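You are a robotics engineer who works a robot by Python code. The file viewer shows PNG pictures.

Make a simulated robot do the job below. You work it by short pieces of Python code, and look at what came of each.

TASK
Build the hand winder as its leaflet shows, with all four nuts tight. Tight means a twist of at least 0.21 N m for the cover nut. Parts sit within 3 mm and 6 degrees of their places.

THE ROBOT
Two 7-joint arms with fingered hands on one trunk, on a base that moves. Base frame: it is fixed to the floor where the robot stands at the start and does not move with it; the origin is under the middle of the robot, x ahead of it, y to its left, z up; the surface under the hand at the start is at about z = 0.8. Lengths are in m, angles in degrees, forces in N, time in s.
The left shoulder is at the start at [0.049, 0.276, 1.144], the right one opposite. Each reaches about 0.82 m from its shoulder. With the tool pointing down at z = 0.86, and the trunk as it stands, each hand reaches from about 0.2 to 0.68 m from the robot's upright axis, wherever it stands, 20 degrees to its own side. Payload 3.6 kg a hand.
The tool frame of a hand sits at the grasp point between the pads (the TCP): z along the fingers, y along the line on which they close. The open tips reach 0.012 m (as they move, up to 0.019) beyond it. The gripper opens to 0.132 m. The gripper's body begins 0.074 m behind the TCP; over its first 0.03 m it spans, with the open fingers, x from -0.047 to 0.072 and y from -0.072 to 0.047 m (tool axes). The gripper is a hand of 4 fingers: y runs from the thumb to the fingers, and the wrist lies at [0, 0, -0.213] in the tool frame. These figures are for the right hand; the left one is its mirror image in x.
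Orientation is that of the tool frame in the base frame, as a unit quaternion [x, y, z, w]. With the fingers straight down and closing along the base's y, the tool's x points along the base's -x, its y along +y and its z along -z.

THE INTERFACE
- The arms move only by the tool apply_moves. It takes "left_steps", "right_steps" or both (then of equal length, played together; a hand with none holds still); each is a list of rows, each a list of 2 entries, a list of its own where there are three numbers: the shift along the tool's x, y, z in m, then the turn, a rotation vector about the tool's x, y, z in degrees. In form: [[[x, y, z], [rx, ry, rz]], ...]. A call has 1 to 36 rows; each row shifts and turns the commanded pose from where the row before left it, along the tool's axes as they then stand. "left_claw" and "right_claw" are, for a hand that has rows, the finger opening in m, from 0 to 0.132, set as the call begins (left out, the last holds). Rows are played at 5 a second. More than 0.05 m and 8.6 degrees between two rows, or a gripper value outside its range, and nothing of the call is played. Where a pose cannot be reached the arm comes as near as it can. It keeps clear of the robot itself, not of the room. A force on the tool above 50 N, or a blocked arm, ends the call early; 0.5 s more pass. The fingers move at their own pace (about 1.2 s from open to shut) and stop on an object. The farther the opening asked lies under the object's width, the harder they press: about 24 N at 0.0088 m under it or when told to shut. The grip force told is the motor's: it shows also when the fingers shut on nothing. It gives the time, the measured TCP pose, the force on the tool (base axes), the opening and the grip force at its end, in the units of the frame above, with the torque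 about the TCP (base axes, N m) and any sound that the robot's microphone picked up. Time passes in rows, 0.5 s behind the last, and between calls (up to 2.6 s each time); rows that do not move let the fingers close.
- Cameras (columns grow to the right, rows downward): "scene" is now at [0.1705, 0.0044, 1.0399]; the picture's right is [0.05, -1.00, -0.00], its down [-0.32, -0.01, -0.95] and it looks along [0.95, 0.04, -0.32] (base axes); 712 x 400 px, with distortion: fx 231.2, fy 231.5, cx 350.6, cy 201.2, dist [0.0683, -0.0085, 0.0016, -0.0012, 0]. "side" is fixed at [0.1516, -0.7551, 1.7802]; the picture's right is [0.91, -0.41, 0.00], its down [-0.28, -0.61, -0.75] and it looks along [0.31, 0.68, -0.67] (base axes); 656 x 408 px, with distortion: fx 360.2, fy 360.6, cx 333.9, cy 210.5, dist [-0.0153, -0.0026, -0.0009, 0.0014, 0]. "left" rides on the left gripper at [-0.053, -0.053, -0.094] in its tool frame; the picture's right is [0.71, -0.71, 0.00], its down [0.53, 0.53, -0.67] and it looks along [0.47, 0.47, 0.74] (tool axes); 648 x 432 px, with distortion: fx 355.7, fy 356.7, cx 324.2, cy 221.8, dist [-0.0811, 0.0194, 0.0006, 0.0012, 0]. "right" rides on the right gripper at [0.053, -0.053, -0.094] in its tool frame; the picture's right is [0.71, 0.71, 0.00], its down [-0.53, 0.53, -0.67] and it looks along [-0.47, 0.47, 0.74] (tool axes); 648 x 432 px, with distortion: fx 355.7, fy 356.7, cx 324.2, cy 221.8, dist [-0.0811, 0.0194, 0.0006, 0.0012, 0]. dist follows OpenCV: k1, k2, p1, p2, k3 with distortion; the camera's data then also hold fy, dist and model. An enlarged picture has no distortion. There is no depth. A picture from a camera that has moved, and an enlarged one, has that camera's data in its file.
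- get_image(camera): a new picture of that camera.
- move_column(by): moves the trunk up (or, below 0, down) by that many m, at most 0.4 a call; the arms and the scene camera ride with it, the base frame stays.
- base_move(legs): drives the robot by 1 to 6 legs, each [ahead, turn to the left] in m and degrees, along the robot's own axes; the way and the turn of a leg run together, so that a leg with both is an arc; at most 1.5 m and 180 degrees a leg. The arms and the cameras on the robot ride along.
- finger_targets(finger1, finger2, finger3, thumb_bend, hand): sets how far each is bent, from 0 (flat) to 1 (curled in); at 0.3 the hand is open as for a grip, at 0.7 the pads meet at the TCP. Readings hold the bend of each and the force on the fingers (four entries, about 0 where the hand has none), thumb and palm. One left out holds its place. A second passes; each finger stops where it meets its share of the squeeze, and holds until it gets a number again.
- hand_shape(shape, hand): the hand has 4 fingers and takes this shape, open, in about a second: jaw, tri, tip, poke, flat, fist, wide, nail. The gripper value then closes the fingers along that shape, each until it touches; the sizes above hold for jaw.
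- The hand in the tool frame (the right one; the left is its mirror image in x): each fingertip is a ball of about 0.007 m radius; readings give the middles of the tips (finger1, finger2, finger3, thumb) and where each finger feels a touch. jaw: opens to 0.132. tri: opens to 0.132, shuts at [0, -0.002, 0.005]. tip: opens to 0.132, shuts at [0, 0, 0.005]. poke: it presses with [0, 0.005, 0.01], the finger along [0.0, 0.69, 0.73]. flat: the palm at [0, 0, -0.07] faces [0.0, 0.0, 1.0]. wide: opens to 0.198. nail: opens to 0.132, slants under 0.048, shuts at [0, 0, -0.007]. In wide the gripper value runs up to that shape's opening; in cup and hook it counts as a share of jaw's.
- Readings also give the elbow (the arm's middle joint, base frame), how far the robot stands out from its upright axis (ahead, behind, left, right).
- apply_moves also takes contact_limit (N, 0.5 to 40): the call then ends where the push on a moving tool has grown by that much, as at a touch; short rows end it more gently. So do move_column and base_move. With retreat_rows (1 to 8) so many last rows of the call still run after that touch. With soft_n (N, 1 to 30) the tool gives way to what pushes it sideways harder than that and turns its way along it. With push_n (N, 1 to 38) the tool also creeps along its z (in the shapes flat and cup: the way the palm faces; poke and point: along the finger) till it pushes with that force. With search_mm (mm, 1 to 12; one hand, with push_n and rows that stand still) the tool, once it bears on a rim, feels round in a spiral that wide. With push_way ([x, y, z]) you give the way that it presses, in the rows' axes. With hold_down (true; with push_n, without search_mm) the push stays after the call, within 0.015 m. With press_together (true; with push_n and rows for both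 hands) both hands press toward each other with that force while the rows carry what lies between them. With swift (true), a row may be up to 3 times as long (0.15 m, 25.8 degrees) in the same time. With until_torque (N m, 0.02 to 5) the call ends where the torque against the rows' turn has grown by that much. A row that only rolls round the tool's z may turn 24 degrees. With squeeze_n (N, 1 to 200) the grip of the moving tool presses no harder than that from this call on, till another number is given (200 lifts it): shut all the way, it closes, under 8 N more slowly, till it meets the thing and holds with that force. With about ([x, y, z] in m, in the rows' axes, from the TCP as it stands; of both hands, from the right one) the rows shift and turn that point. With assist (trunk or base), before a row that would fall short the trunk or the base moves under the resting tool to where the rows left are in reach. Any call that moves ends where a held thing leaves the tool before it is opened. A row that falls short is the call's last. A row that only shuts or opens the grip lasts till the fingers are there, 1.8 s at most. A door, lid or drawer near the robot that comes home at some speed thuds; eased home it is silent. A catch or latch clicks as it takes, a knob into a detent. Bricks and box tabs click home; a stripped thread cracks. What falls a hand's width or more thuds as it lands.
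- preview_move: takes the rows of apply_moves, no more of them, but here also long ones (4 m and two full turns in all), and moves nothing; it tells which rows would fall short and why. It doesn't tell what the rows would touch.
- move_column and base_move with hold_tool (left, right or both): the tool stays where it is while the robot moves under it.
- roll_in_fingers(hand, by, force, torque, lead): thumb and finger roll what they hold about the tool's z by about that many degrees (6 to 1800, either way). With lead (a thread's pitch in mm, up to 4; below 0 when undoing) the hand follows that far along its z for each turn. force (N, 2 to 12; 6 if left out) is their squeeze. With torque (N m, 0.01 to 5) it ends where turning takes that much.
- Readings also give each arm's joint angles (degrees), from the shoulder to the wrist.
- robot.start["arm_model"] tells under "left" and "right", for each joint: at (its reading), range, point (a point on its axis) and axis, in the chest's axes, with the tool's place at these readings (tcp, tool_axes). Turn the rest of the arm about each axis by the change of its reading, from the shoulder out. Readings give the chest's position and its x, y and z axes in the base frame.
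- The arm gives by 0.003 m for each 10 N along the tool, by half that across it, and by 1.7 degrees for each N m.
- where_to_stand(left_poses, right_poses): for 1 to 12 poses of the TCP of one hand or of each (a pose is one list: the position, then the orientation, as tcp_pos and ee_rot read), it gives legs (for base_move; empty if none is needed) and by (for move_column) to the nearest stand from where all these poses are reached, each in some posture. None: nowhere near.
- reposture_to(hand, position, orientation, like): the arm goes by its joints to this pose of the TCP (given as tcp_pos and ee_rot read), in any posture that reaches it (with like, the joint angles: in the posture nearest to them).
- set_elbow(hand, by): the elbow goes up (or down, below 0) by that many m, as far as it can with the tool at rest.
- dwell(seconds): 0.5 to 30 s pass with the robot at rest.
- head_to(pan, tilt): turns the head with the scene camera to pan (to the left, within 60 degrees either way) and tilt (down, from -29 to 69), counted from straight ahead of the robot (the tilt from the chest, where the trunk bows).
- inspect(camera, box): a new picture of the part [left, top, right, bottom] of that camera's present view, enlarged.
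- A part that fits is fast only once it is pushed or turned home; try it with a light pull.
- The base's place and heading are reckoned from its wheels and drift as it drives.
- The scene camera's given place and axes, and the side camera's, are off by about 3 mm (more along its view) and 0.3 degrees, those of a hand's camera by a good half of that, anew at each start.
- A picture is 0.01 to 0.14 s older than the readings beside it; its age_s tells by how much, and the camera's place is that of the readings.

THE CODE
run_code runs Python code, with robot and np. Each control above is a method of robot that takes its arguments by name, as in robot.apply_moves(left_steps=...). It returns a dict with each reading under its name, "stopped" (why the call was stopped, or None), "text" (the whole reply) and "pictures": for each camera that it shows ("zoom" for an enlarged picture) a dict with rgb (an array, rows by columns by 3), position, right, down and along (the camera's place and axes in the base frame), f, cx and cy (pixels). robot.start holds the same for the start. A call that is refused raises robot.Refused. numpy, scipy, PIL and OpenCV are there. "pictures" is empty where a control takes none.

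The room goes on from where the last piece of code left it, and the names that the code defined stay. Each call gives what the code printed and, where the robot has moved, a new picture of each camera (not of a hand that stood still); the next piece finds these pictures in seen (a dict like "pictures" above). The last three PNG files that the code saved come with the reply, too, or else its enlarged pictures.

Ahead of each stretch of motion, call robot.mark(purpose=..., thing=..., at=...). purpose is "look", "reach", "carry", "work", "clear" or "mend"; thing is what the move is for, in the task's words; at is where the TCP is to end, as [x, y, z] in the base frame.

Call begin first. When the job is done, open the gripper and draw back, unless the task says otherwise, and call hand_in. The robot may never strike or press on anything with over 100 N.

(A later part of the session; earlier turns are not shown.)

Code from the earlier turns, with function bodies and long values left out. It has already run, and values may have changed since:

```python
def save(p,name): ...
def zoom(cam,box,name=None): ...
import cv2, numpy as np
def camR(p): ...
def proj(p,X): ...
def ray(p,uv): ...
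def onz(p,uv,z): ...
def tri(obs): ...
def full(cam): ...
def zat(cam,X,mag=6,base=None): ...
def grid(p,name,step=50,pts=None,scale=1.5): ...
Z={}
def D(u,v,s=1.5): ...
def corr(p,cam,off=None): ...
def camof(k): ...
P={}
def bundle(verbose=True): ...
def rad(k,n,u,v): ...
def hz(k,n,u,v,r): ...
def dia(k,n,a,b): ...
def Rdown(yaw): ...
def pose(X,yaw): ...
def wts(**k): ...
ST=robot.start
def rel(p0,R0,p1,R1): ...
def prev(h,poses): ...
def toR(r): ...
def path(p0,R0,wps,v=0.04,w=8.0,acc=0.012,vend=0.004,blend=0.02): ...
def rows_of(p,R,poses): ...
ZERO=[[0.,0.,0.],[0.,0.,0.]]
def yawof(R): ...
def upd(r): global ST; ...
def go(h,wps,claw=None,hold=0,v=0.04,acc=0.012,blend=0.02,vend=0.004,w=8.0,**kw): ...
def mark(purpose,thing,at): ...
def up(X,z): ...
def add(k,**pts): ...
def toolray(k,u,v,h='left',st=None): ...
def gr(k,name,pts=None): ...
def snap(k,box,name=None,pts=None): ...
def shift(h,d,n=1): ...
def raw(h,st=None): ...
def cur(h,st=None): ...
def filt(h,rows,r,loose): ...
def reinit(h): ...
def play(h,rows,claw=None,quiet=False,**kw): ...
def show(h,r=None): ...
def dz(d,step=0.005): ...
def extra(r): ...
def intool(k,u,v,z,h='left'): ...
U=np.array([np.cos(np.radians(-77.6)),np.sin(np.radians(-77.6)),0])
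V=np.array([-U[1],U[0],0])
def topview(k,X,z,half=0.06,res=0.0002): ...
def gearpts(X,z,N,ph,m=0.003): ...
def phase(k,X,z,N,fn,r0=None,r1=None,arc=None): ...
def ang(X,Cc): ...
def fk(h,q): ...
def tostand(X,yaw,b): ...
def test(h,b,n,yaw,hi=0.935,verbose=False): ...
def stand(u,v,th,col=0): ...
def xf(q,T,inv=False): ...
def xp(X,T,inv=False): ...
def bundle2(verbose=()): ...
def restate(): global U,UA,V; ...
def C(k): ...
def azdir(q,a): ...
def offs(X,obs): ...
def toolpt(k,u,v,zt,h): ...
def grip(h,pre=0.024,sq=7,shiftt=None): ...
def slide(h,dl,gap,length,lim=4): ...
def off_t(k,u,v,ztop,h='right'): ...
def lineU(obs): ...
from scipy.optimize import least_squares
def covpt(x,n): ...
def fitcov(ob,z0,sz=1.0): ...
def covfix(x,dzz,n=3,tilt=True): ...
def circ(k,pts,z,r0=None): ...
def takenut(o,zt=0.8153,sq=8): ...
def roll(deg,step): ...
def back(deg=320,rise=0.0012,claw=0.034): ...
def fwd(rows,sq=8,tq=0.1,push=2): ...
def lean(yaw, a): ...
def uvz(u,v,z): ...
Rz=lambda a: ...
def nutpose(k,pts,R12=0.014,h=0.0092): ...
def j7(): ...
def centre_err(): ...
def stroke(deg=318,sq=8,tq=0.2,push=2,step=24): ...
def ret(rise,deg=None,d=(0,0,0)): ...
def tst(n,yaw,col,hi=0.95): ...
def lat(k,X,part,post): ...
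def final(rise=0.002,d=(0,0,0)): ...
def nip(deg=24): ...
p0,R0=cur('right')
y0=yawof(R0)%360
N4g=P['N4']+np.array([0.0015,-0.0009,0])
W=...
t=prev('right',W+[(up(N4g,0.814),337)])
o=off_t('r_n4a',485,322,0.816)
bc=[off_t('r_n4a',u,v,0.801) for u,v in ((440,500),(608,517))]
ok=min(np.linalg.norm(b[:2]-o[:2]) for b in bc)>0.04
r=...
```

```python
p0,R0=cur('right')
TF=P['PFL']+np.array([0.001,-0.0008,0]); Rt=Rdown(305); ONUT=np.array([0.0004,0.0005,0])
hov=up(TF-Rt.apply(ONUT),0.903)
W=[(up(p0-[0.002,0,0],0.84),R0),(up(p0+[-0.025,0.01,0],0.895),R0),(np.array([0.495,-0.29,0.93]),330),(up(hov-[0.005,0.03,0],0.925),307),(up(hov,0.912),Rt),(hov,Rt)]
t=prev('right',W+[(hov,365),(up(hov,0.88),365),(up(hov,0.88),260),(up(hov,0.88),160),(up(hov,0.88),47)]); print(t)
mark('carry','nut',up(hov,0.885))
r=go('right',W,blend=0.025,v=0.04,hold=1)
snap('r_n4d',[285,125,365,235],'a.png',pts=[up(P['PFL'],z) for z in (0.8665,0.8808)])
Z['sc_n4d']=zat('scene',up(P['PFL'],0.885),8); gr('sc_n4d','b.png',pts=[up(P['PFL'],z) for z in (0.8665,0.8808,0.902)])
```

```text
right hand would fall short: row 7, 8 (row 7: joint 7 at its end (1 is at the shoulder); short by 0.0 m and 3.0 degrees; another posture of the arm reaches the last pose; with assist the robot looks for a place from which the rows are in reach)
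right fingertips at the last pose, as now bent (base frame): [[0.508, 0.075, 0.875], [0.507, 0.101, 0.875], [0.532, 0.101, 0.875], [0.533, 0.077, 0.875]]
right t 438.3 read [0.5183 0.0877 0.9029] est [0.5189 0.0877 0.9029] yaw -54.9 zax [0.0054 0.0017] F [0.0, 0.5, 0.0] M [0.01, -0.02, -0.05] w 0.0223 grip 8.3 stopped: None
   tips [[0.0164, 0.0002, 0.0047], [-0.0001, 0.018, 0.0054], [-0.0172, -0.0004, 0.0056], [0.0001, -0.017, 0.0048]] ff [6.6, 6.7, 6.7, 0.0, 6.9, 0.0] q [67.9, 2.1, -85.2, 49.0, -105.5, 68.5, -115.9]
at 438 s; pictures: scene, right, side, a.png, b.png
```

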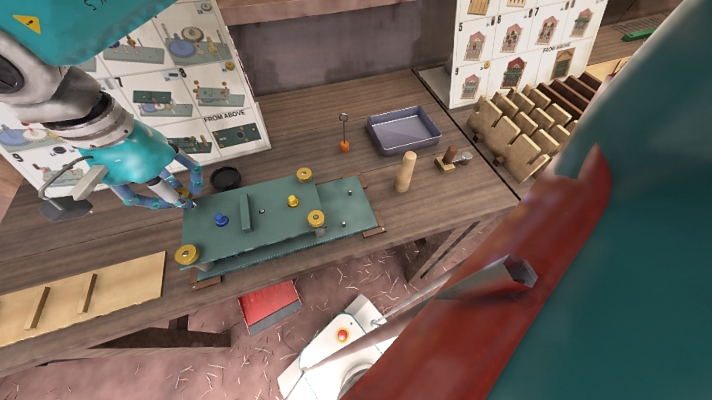

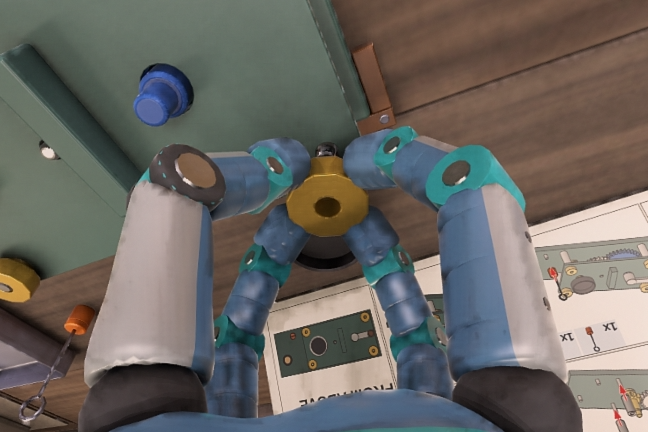

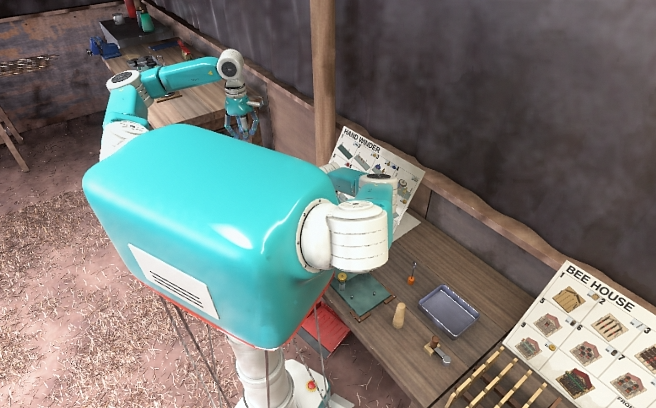

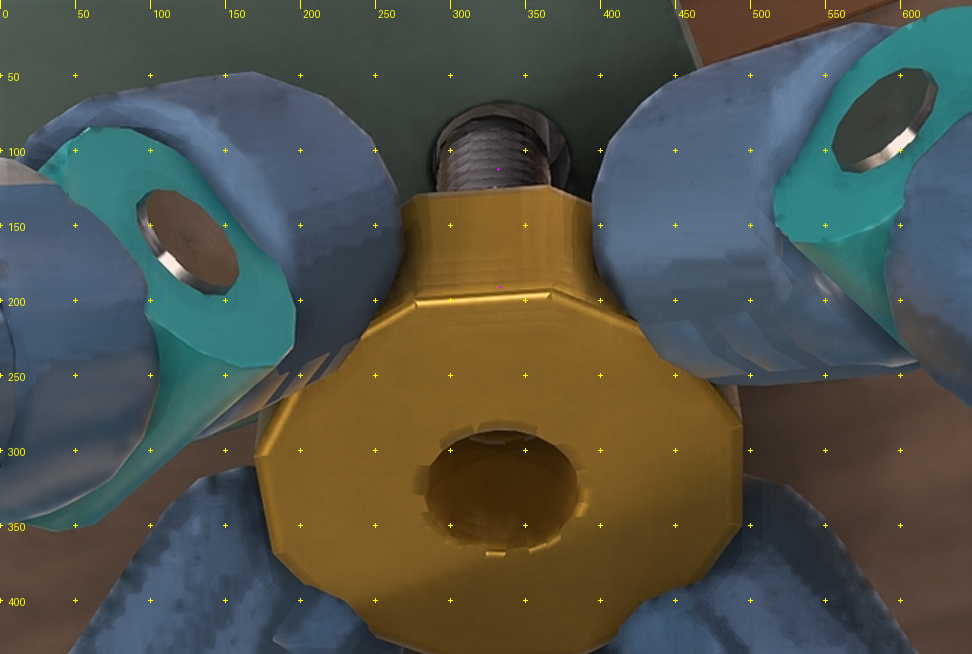

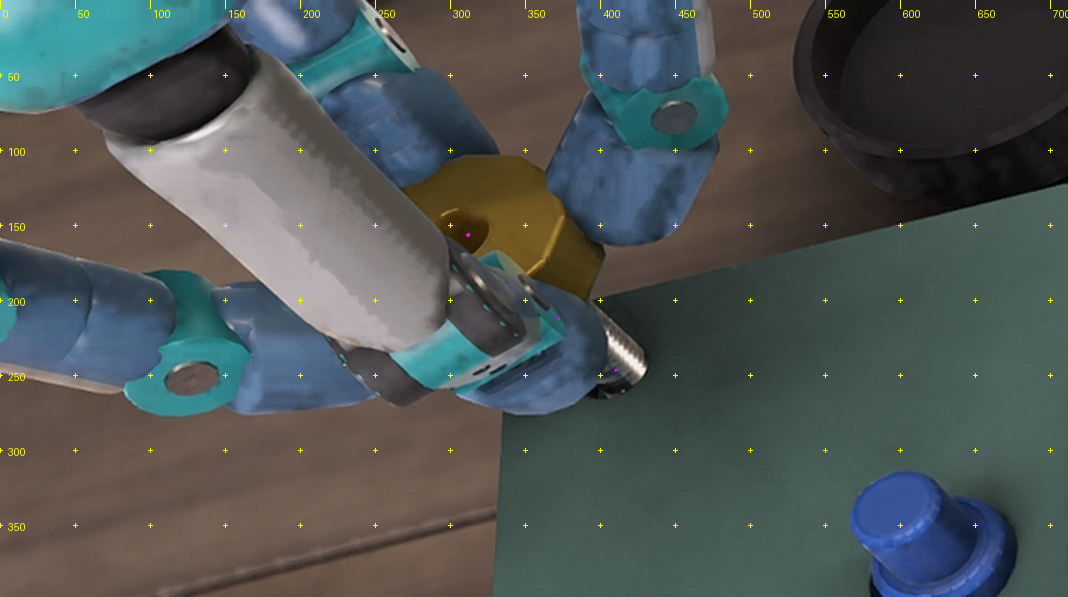

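```python
n1,d1=lat('r_n4d',P['PFL'],[(502,490)],[(437,175),(551,175)])
print('scene post right',rad('sc_n4d','PFL',632,337),'nut right',rad('sc_n4d','PFL',605,250),rad('sc_n4d','PFL',545,172),'hole right',rad('sc_n4d','PFL',483,215))
p,R=cur('right'); Rt=Rdown(353)
X=p+n1*d1+R.apply(ONUT)-Rt.apply(ONUT)
r=go('right',[(up(X,0.8996),Rt)],acc=0.03,vend=0.01,hold=1)
snap('r_n4e',[285,125,365,235],'a.png',pts=[up(P['PFL'],z) for z in (0.8665,0.8808)])
Z['sc_n4e']=zat('scene',up(P['PFL'],0.885),8); gr('sc_n4e','b.png',pts=[up(P['PFL'],z) for z in (0.8665,0.8808,0.902)])
```

```text
lateral mm -0.20 n [0.1571 0.9876 0.    ]
scene post right (np.float64(4.75), np.float64(0.8697)) nut right (np.float64(10.5), np.float64(0.886)) (np.float64(12.22), np.float64(0.9033)) hole right (np.float64(3.07), np.float64(0.9032))
right t 440.2 read [0.5216 0.0872 0.9004] est [0.5203 0.0874 0.8999] yaw -7.1 zax [0. 0.] F [-0.4, 0.1, -0.2] M [-0.04, 0.0, -0.03] w 0.0223 grip 8.0 stopped: None
   tips [[0.018, 0.0007, 0.0043], [-0.0006, 0.0171, 0.0049], [-0.0172, -0.0004, 0.0056], [0.0001, -0.017, 0.0048]] ff [6.5, 6.8, 7.2, 0.0, 6.8, 0.0] q [69.1, 2.2, -88.3, 48.2, -101.9, 66.5, -164.4]
at 440 s; pictures: scene, right, side, a.png, b.png
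```

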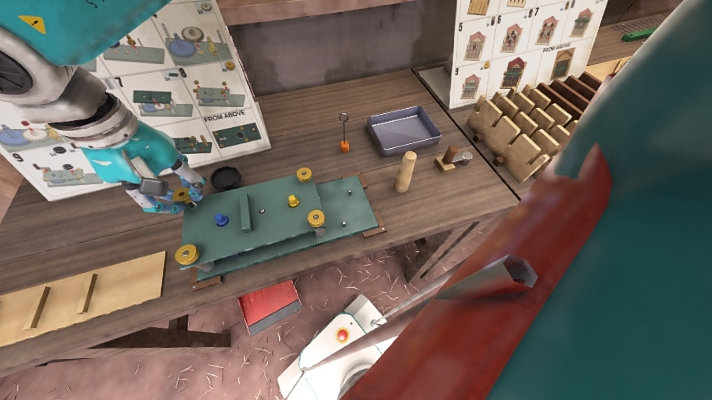

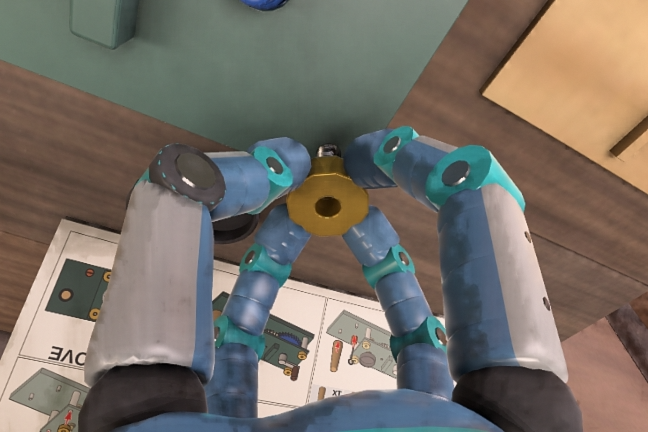

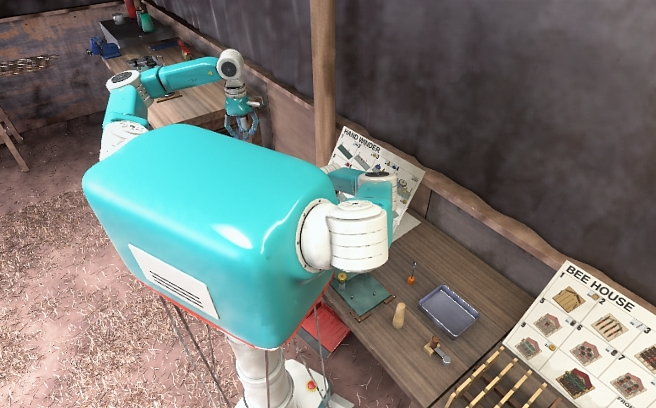

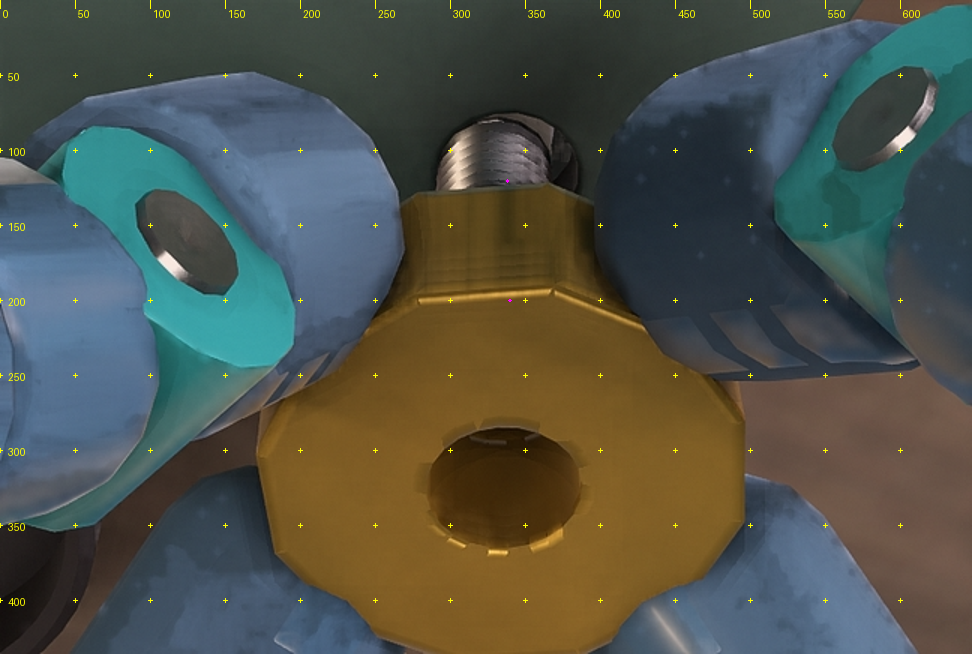

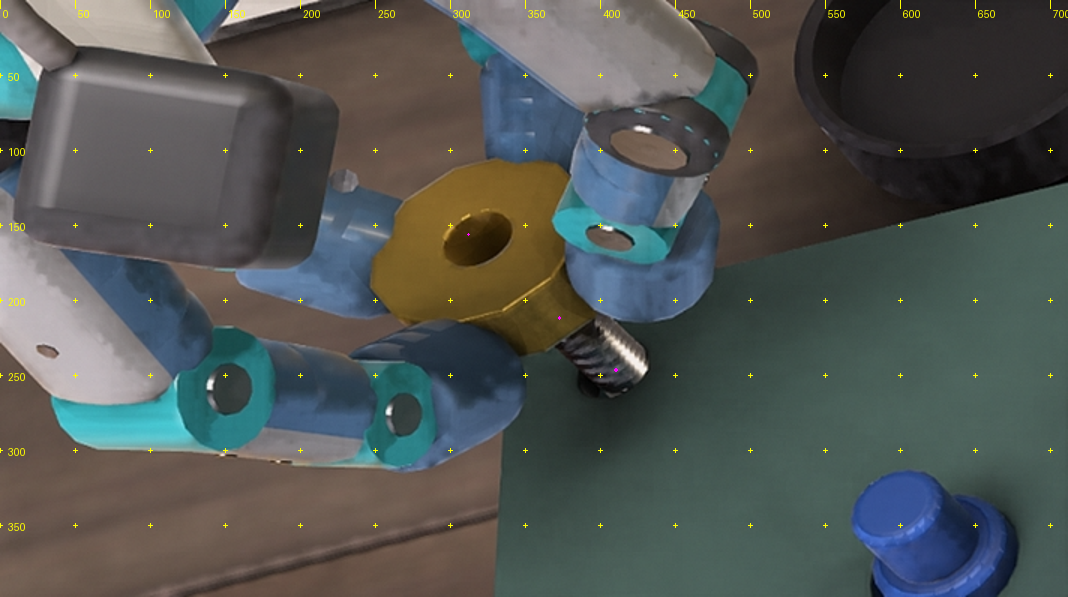

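```python
n2,d2=lat('r_n4e',P['PFL'],[(504,487)],[(437,178),(552,172)])
n3,d3=lat('sc_n4e',P['PFL'],[(478,238)],[(572,365),(630,337)])
s=np.linalg.lstsq(np.array([n1[:2]*0.5,n2[:2],n3[:2]*0.6]),[0,d2,d3*0.6],rcond=None)[0]; print(s*1e3)
r=play('right',shift('right',[s[0],s[1],-0.0008],1)+shift('right',[0,0,-0.017],8),contact_limit=4)
print(r['right_touch'])
snap('r_n4f',[285,125,365,235],'a.png',pts=[up(P['PFL'],z) for z in (0.8665,0.8808)])
```

```text
lateral mm -0.31 n [-0.63    0.7766  0.    ]
  lateral mm -0.06 n [-0.7246  0.6892  0.    ]
[ 0.2605 -0.0898]
   >> stopped in row 9 (right hand): the force on the tool changed by as much as was asked; the commanded pose now lies on the row's line, as far along as the tool got
right t 442.8 read [0.5213 0.0879 0.8846] est [0.5209 0.0875 0.8846] yaw -7.1 zax [-0.002   0.0001] F [-1.5, 1.6, 0.6] M [0.01, -0.02, -0.01] w 0.0213 grip 7.6 stopped: stopped in row 9 (right hand): the force on the tool changed by as much as was asked; the commanded pose now lies on the row's line, as far along as the tool got
   tips [[0.0165, 0.0, 0.0051], [0.0, 0.0149, 0.0041], [-0.0136, 0.0003, 0.0043], [-0.0002, -0.0146, 0.004]] ff [7.4, 5.1, 6.0, 0.0, 4.1, 0.0] q [67.7, -0.1, -88.7, 43.5, -101.9, 65.0, -166.7]
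[[0.0129, 0.0002, 0.0051], [0.0001, 0.0131, 0.0039], [-0.0131, 0.0001, 0.0036], [-0.0004, -0.0124, 0.0046]]
at 443 s; pictures: scene, right, side, a.png
```

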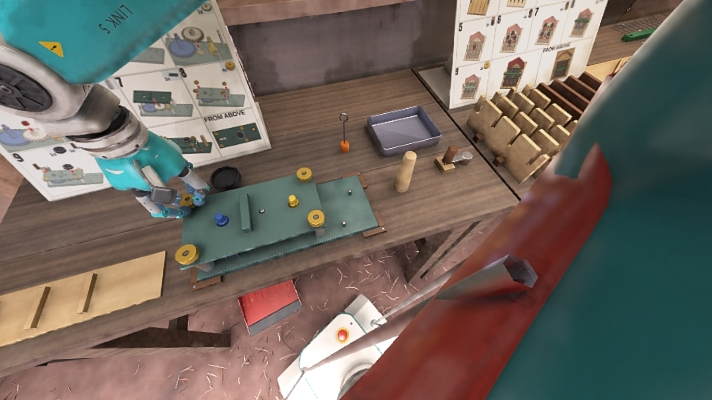

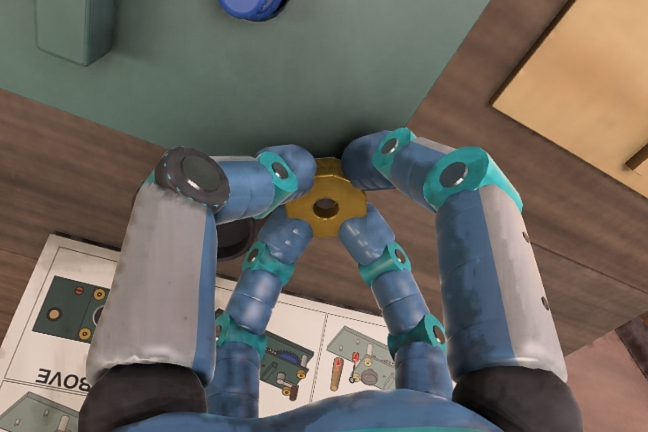

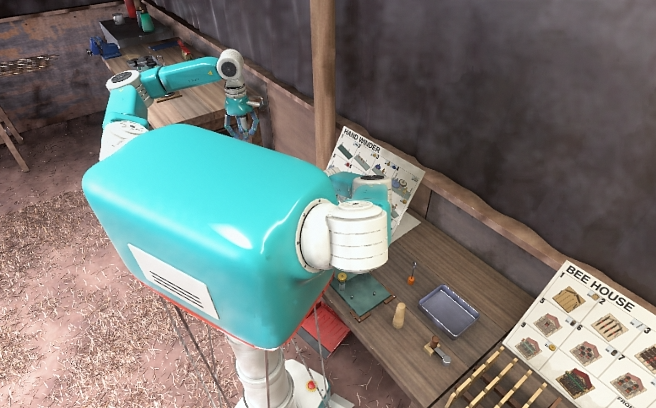

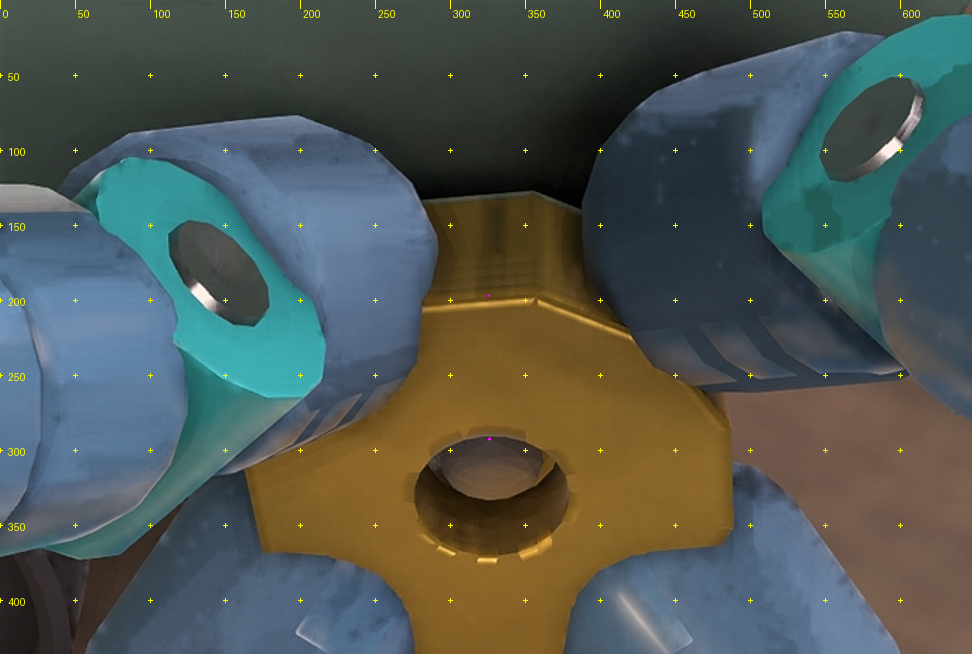

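```python
mark('work','nut',up(cur('right')[0],0.881))
t=cur('right')[1].inv().apply([-0.0005,0.0004,0])
r=play('right',[[[float(x) for x in t],[0.,0.,8.]]]+roll(300,24)+roll(10,10),push_n=3,until_torque=0.2)
print('   centre err mm',centre_err()*1e3,'touch z',[t and t[2] for t in r['right_touch']],ST['right_elbow'])
snap('r_n4f',[272,150,380,240],'a.png')
```

```text
right t 446.7 read [0.5196 0.0874 0.8833] est [0.5202 0.0878 0.8833] yaw 34.8 zax [ 0.0012 -0.0038] F [0.9, -1.3, 3.3] M [0.0, 0.01, 0.03] w 0.0205 grip 7.8 stopped: None
   tips [[0.0164, -0.0003, 0.0041], [-0.0002, 0.0144, 0.0032], [-0.0145, -0.0003, 0.004], [-0.0002, -0.0146, 0.004]] ff [7.6, 4.2, 6.3, 0.0, 4.5, 0.0] q [60.4, -1.8, -71.6, 42.6, -119.8, 72.5, 148.0]
   centre err mm [-0.7218 -0.6257  0.0006] touch z [0.0041, 0.0039, 0.0037, 0.0046] [0.5057, -0.1827, 1.1971]
at 447 s; pictures: scene, right, side, a.png
```

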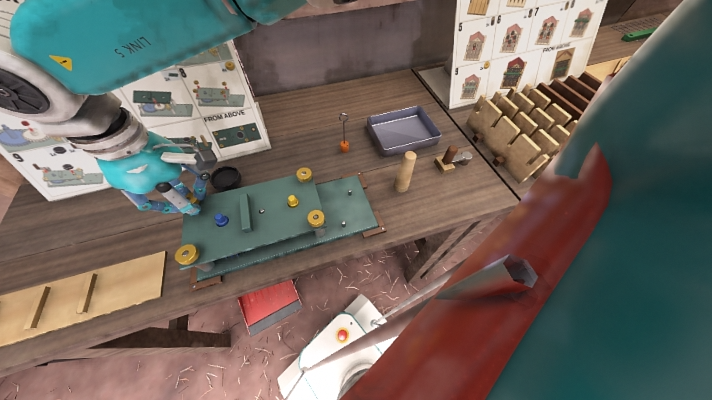

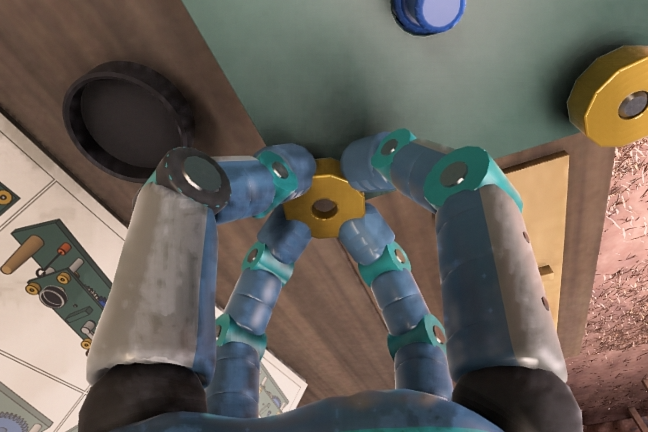

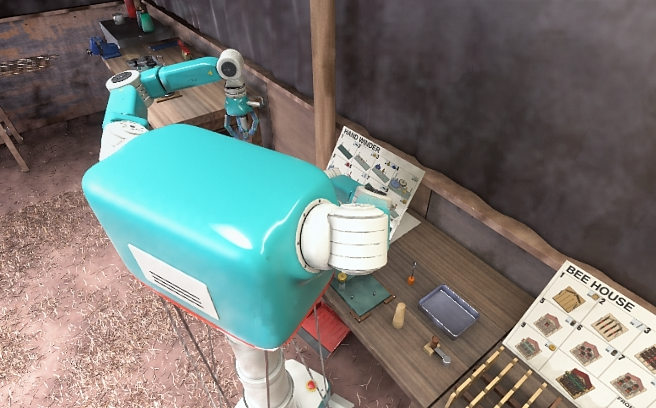

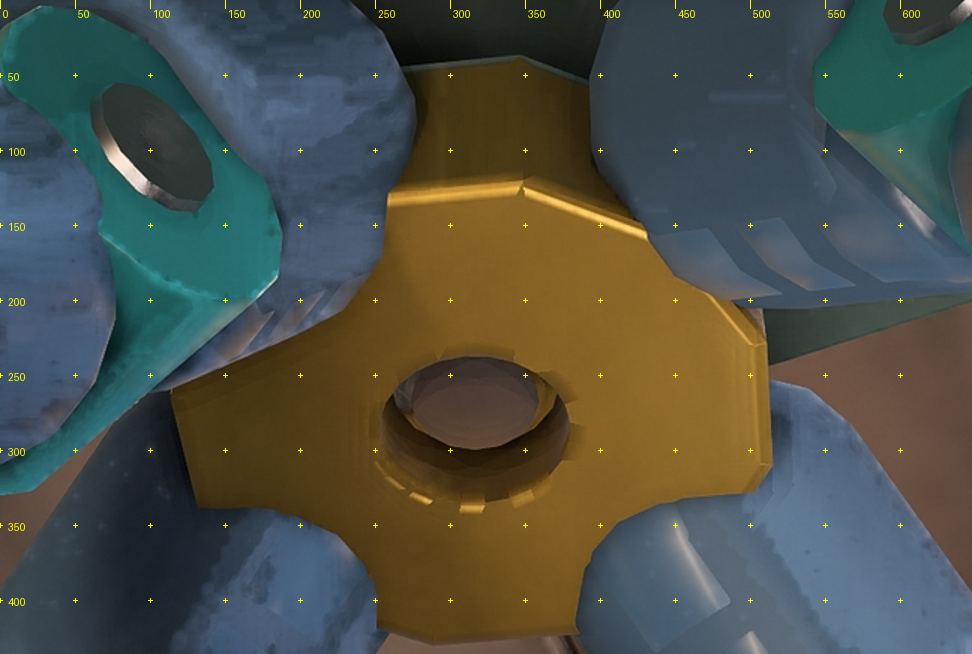

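```python
snap('r_dr0',[20,20,260,210])
ret(0.001); r=stroke()
if not r['stopped']:
    ret(0.0015); r=stroke()
snap('r_n4f',[272,150,380,240],'a.png')
```

```text
right t 456.4 read [0.5215 0.0869 0.8816] est [0.5205 0.0875 0.8816] yaw 34.8 zax [-0.0019 -0.0006] F [1.2, -0.7, 2.6] M [0.0, -0.04, 0.03] w 0.0235 grip 7.4 stopped: None
   tips [[0.0161, -0.0001, 0.0054], [0.0003, 0.0171, 0.0048], [-0.0182, -0.0002, 0.0053], [-0.0003, -0.0175, 0.0048]] ff [7.7, 7.7, 7.5, 0.0, 7.2, 0.1] q [64.8, -0.9, -82.4, 42.5, -108.7, 67.8, 150.2]
   centre err mm [ 0.9756  0.4367 -0.001 ] touch z [0.0048, 0.0048, 0.0057, 0.0053]
right t 466.1 read [0.5205 0.0887 0.8802] est [0.5204 0.0878 0.8802] yaw 35.0 zax [0.0057 0.0018] F [1.6, 0.2, 3.2] M [0.03, -0.04, 0.01] w 0.0232 grip 8.1 stopped: None
   tips [[0.0176, -0.0001, 0.0046], [0.0009, 0.0173, 0.0045], [-0.0172, 0.0002, 0.005], [-0.0004, -0.0175, 0.0052]] ff [6.5, 7.0, 8.4, 0.0, 6.7, 0.1] q [67.4, -0.8, -88.7, 42.3, -102.4, 64.9, 150.9]
   centre err mm [-0.1065 -0.1966 -0.0002] touch z [0.005, 0.0053, 0.0043, 0.0042]
at 466 s; pictures: scene, side, a.png
```

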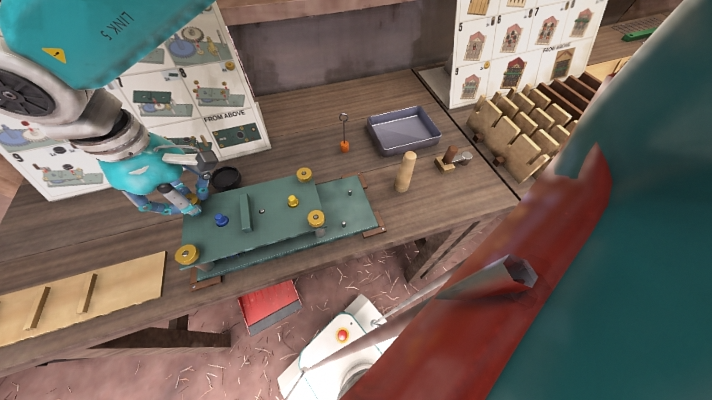

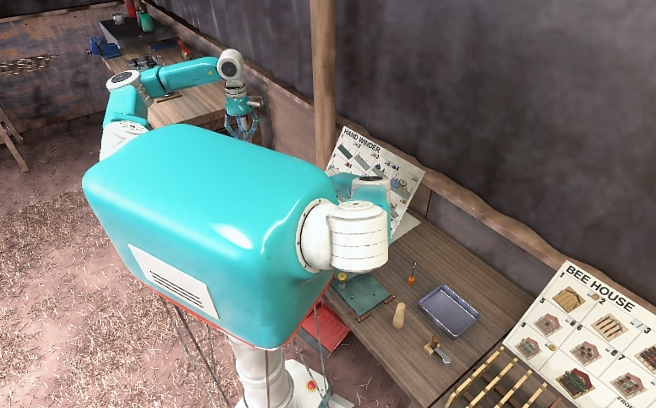

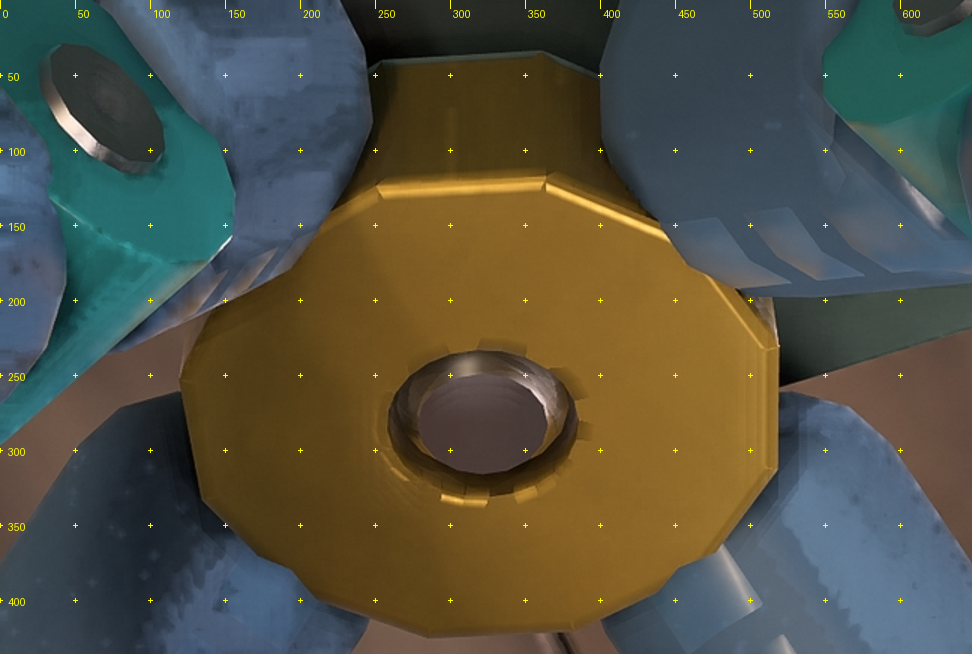

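```python
r=final(0.002,(0.0003,0,0))
if r['stopped']: r=nip(24)
```

```text
>> stopped in row 14 (right hand): the torque grew by the amount asked; the commanded pose is now the measured one
right t 474.5 read [0.5211 0.0878 0.8813] est [0.5207 0.0879 0.8813] yaw 118.8 zax [ 0.0017 -0.001 ] F [-0.4, 0.8, -0.1] M [0.0, 0.01, 0.08] w 0.0244 grip 16.8 stopped: stopped in row 14 (right hand): the torque grew by the amount asked; the commanded pose is now the measured one
   tips [[0.0166, -0.0002, 0.0045], [0.0001, 0.0161, 0.0045], [-0.017, 0.0, 0.0044], [0.0004, -0.0172, 0.0036]] ff [13.1, 13.8, 14.0, 0.0, 14.2, 0.0] q [69.5, -0.7, -93.8, 42.4, -96.6, 62.4, 67.4]
   turned 196.20825874135073 touch z [0.0041, 0.0037, 0.0049, 0.0036]
right t 476.7 read [0.5211 0.0877 0.8813] est [0.5208 0.0879 0.8813] yaw 95.0 zax [0.0012 0.0043] F [-1.0, 1.4, -0.2] M [0.04, -0.01, 0.31] w 0.0244 grip 15.5 stopped: None
   tips [[0.0166, -0.0002, 0.0045], [0.0001, 0.0161, 0.0045], [-0.017, 0.0, 0.0044], [0.0004, -0.0172, 0.0036]] ff [12.9, 14.6, 15.3, 0.0, 13.9, 0.0] q [69.3, -0.6, -93.3, 42.6, -97.2, 62.5, 91.1]
   moment [0.04, -0.01, 0.31] [-1.47, 1.93, -0.34] [0.004, 0.0034, 0.0051, 0.0042]
at 477 s; pictures: scene, right, side, a.png, b.png
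```

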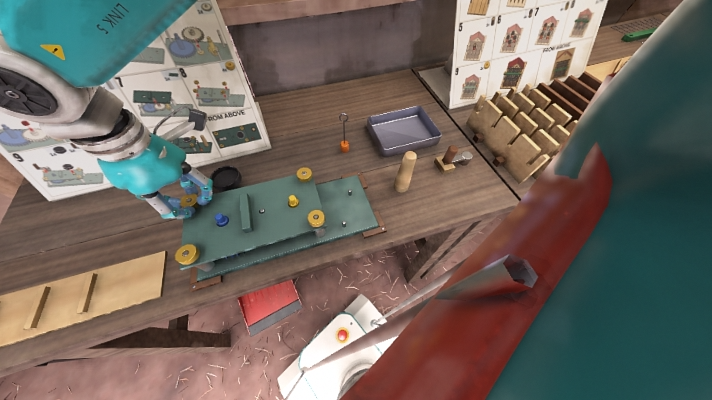

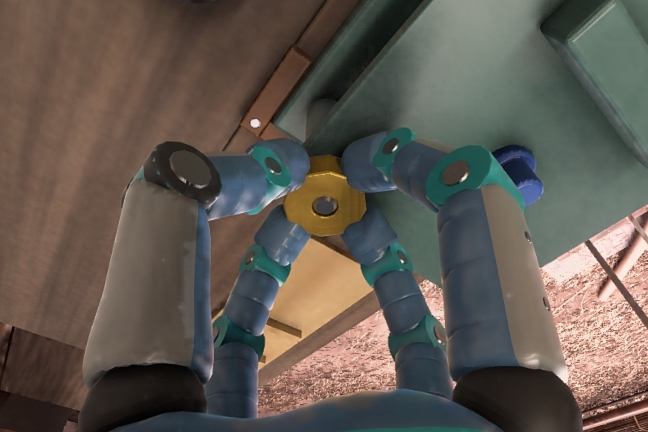

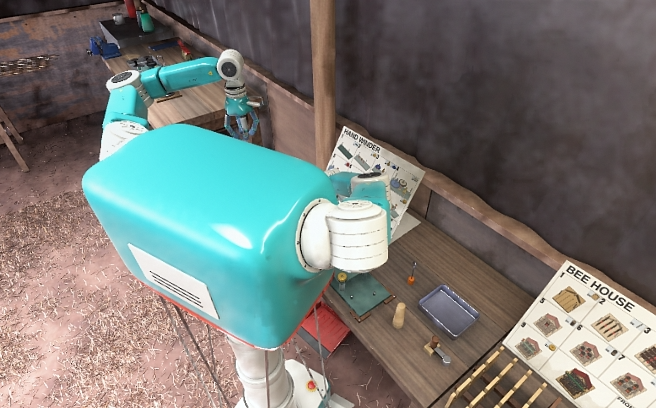

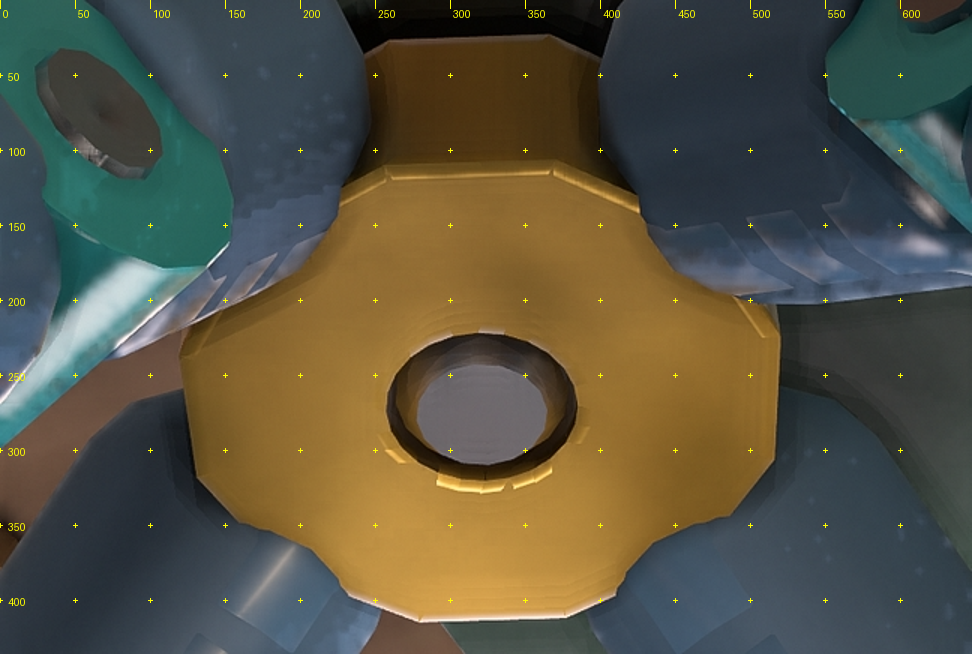

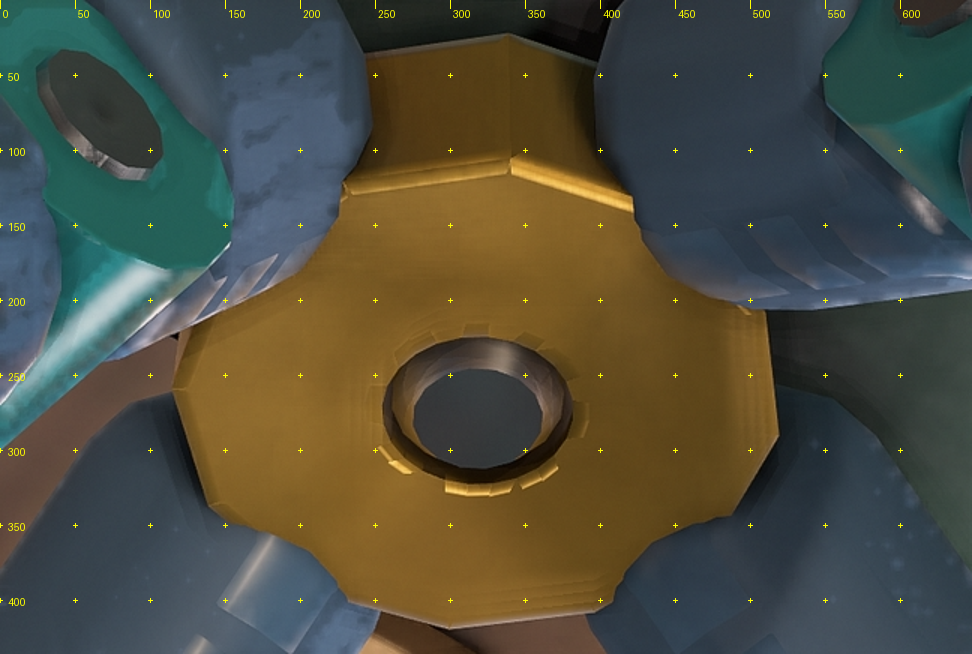

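```python
def bright(k,name,g=0.55):
    q=dict(C(k)); q['rgb']=(255*(q['rgb']/255.)**g).astype(np.uint8); grid(q,name)
bright('r_dr0','a.png'); bright('sc_hi2','b.png')
print([k for k in Z if k.startswith('sc_')][-70:])
# older low views in which the drum shows
X=np.array([0.595,0.066,0.815])
for k in Z:
    try:
        q=C(k); u,v=proj(q,X); H,W=q['rgb'].shape[:2]; d=np.linalg.norm(X-q['position'])
        if 30<u<W-30 and 30<v<H-30 and (X-q['position'])@q['along']>0: print(k,round(u*1.5),round(v*1.5),'px/mm',round(q['f']/d*1.5e-3,1),np.round(q['position'],2))
    except Exception as e: pass
```

```text
['sc_n3', 'sc_o1', 'sc_o2', 'sc_o3', 'sc_p1', 'sc_p2', 'sc_q1', 'sc_q2', 'sc_r1', 'sc_r2', 'sc_s1', 'sc_s3', 'sc_t1', 'sc_t2', 'sc_u2', 'sc_u3', 'sc_v2', 'sc_v3', 'sc_w3', 'sc_w4', 'sc_cv', 'sc_led', 'sc_wr', 'sc_x1', 'sc_x2', 'sc_cv5', 'sc_cg2', 'sc_co1', 'sc_co2', 'sc_co3', 'sc_co4', 'sc_co5', 'sc_cp3', 'sc_cp4', 'sc_cp5', 'sc_cq3', 'sc_cq4', 'sc_cq5', 'sc_cr', 'sc_cs3', 'sc_cs4', 'sc_cs5', 'sc_cs6', 'sc_n2a', 'sc_ca', 'sc_l8', 'sc_l9', 'sc_l10', 'sc_n2c', 'sc_n2e', 'sc_n2f', 'sc_n2g', 'sc_n2h', 'sc_n1a', 'sc_n1b', 'sc_n1c', 'sc_n1f', 'sc_lo1', 'sc_lo2', 'sc_lo3', 'sc_lo4', 'sc_lo5', 'sc_hi1', 'sc_hi2', 'sc_hi3', 'sc_n3a', 'sc_n3d', 'sc_n3e', 'sc_n4d', 'sc_n4e']
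sc_pl1 447 117 px/mm 2.9 [0.17 0.01 1.04]
sd_pl 576 139 px/mm 2.0 [ 0.15 -0.75  1.78]
sc_d1 440 150 px/mm 4.3 [0.17 0.01 1.04]
sd_d1 811 209 px/mm 3.2 [ 0.15 -0.75  1.78]
sc_d2 440 150 px/mm 4.3 [0.17 0.01 1.04]
sc_d3 440 150 px/mm 4.3 [0.17 0.01 1.04]
sc_d4 440 150 px/mm 4.3 [0.17 0.01 1.04]
sc_e1 440 151 px/mm 4.3 [0.17 0.01 1.04]
sc_h1 86 281 px/mm 4.3 [0.17 0.01 1.05]
sc_h2 86 281 px/mm 4.3 [0.17 0.01 1.05]
sc_h3 89 175 px/mm 4.3 [0.17 0.01 1.05]
sd_GY 882 513 px/mm 3.6 [ 0.15 -0.75  1.78]
sc_i2 165 127 px/mm 3.6 [0.17 0.01 1.04]
l_k3 79 388 px/mm 3.3 [ 0.48 -0.04  1.  ]
sc_k3 462 231 px/mm 3.2 [0.17 0.01 1.04]
sd_k3 884 214 px/mm 4.0 [ 0.15 -0.75  1.78]
sc_k4 462 164 px/mm 3.2 [0.17 0.01 1.04]
sc_m2 310 165 px/mm 2.9 [0.17 0.01 1.04]
l_n1 138 507 px/mm 3.0 [ 0.5 -0.1  1. ]
sc_n1 159 308 px/mm 3.6 [0.17 0.01 1.04]
sd_n1 724 81 px/mm 4.0 [ 0.15 -0.75  1.78]
l_n2 92 601 px/mm 3.3 [ 0.5  -0.1   0.96]
sc_n2 163 183 px/mm 3.6 [0.17 0.01 1.04]
sc_n3 163 161 px/mm 3.6 [0.17 0.01 1.04]
sc_o2 163 168 px/mm 3.6 [0.17 0.01 1.04]
sc_p1 79 283 px/mm 4.3 [0.17 0.01 1.04]
sd_p1 724 81 px/mm 4.0 [ 0.15 -0.75  1.78]
sc_p2 79 283 px/mm 4.3 [0.17 0.01 1.04]
sc_q1 163 168 px/mm 3.6 [0.17 0.01 1.04]
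sc_q2 197 209 px/mm 1.2 [0.17 0.01 1.04]
sd_q3 907 201 px/mm 0.7 [ 0.15 -0.75  1.78]
sc_r1 722 69 px/mm 1.7 [ 0.3  -0.13  1.03]
r_r1 822 530 px/mm 2.2 [ 0.71 -0.19  1.16]
r_u1 217 592 px/mm 5.9 [ 0.64 -0.07  0.93]
sc_u2 957 453 px/mm 4.2 [ 0.3  -0.13  1.03]
sc_u3 813 262 px/mm 3.4 [ 0.3  -0.13  1.03]
sd_wr 348 400 px/mm 2.4 [ 0.15 -0.75  1.78]
r_cr 767 271 px/mm 2.0 [0.43 0.03 0.99]
sc_cr 555 152 px/mm 2.0 [ 0.3  -0.13  1.03]
sc_ca 462 128 px/mm 1.7 [ 0.3  -0.13  1.03]
sc_hi2 474 314 px/mm 4.2 [ 0.28 -0.16  1.22]
sc_hi3 73 359 px/mm 1.8 [ 0.28 -0.16  1.22]
r_n4d 403 530 px/mm 8.9 [0.44 0.1  0.99]
sc_n4d 1023 145 px/mm 5.1 [ 0.28 -0.16  1.22]
r_dr0 560 296 px/mm 6.0 [0.51 0.02 0.97]
at 477 s; pictures: a.png, b.png
```

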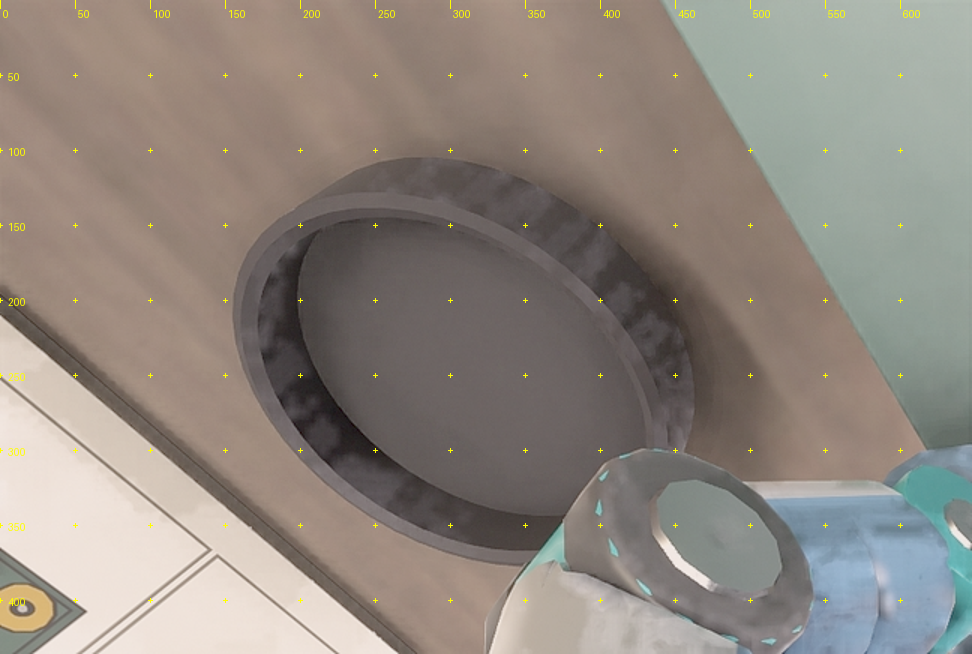

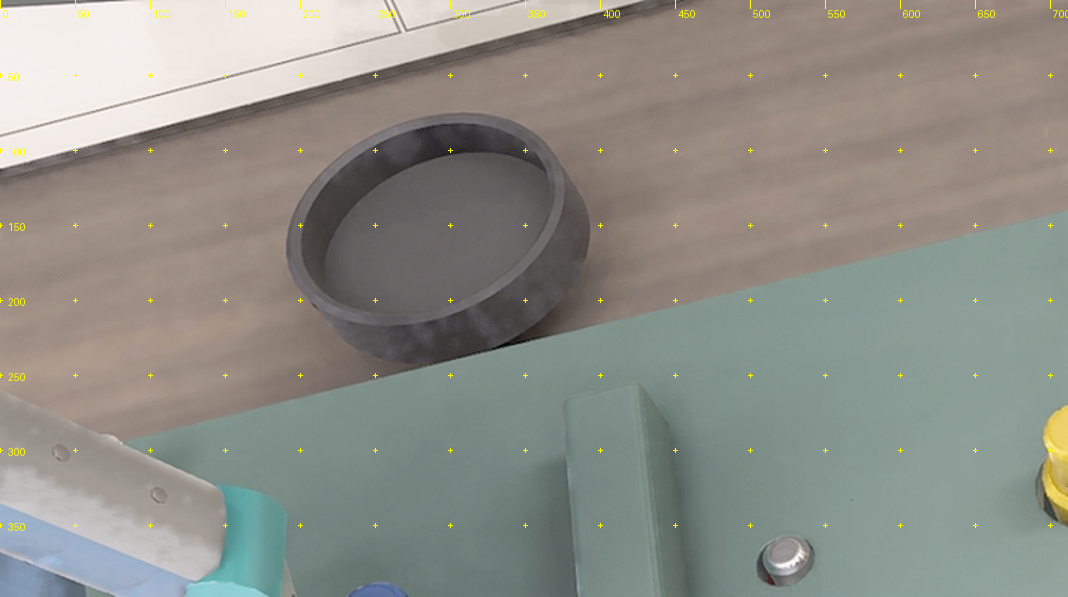

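```python
bright('sc_d1','a.png'); bright('sc_u3','b.png')
rim={'r_dr0':[(233,310),(245,255),(290,210),(370,192),(450,205),(530,242),(610,310),(655,385),(262,410),(330,492),(420,545),(500,563)],
     'sc_hi2':[(287,250),(302,198),(350,150),(420,118),(475,113),(525,125),(560,160),(558,215),(525,268),(460,311),(390,325),(325,312)]}
def fitrim(rim,x0):
    def f(x): return np.concatenate([[np.linalg.norm(onz(C(k),D(*p),x[2])[:2]-x[:2])-x[3] for p in pts] for k,pts in rim.items()])*1e3
    s=least_squares(f,x0,x_scale=1e-3); print(np.round(s.x,4),np.round(s.fun,1)); return s.x
dr=fitrim(rim,[0.6,0.06,0.83,0.027])
P['DRM']=dr[:3]
for k,pts in (('r_dr0',[(430,157),(560,205),(660,300)]),('sc_hi2',[(450,362),(550,315)])):
    print(k,[hz(k,'DRM',u,v,dr[3]) for u,v in pts])
print('u,v',dr[:3]@U,dr[:3]@V)
```

```text
[0.608  0.0715 0.8315 0.0278] [-1.8 -1.3 -0.9 -0.4  0.1  0.5  1.1  1.2 -1.7 -0.9 -0.6 -0.7 -0.3  0.4  0.7  1.4  1.6  1.9  1.6  0.1 -0.3 -0.5 -0.9 -0.5]
r_dr0 [np.float64(0.819), np.float64(0.8186), np.float64(0.8167)]
sc_hi2 [np.float64(0.8181), np.float64(0.8168)]
u,v 0.05761142899973271 0.6094786100491998
at 477 s; pictures: a.png, b.png
```

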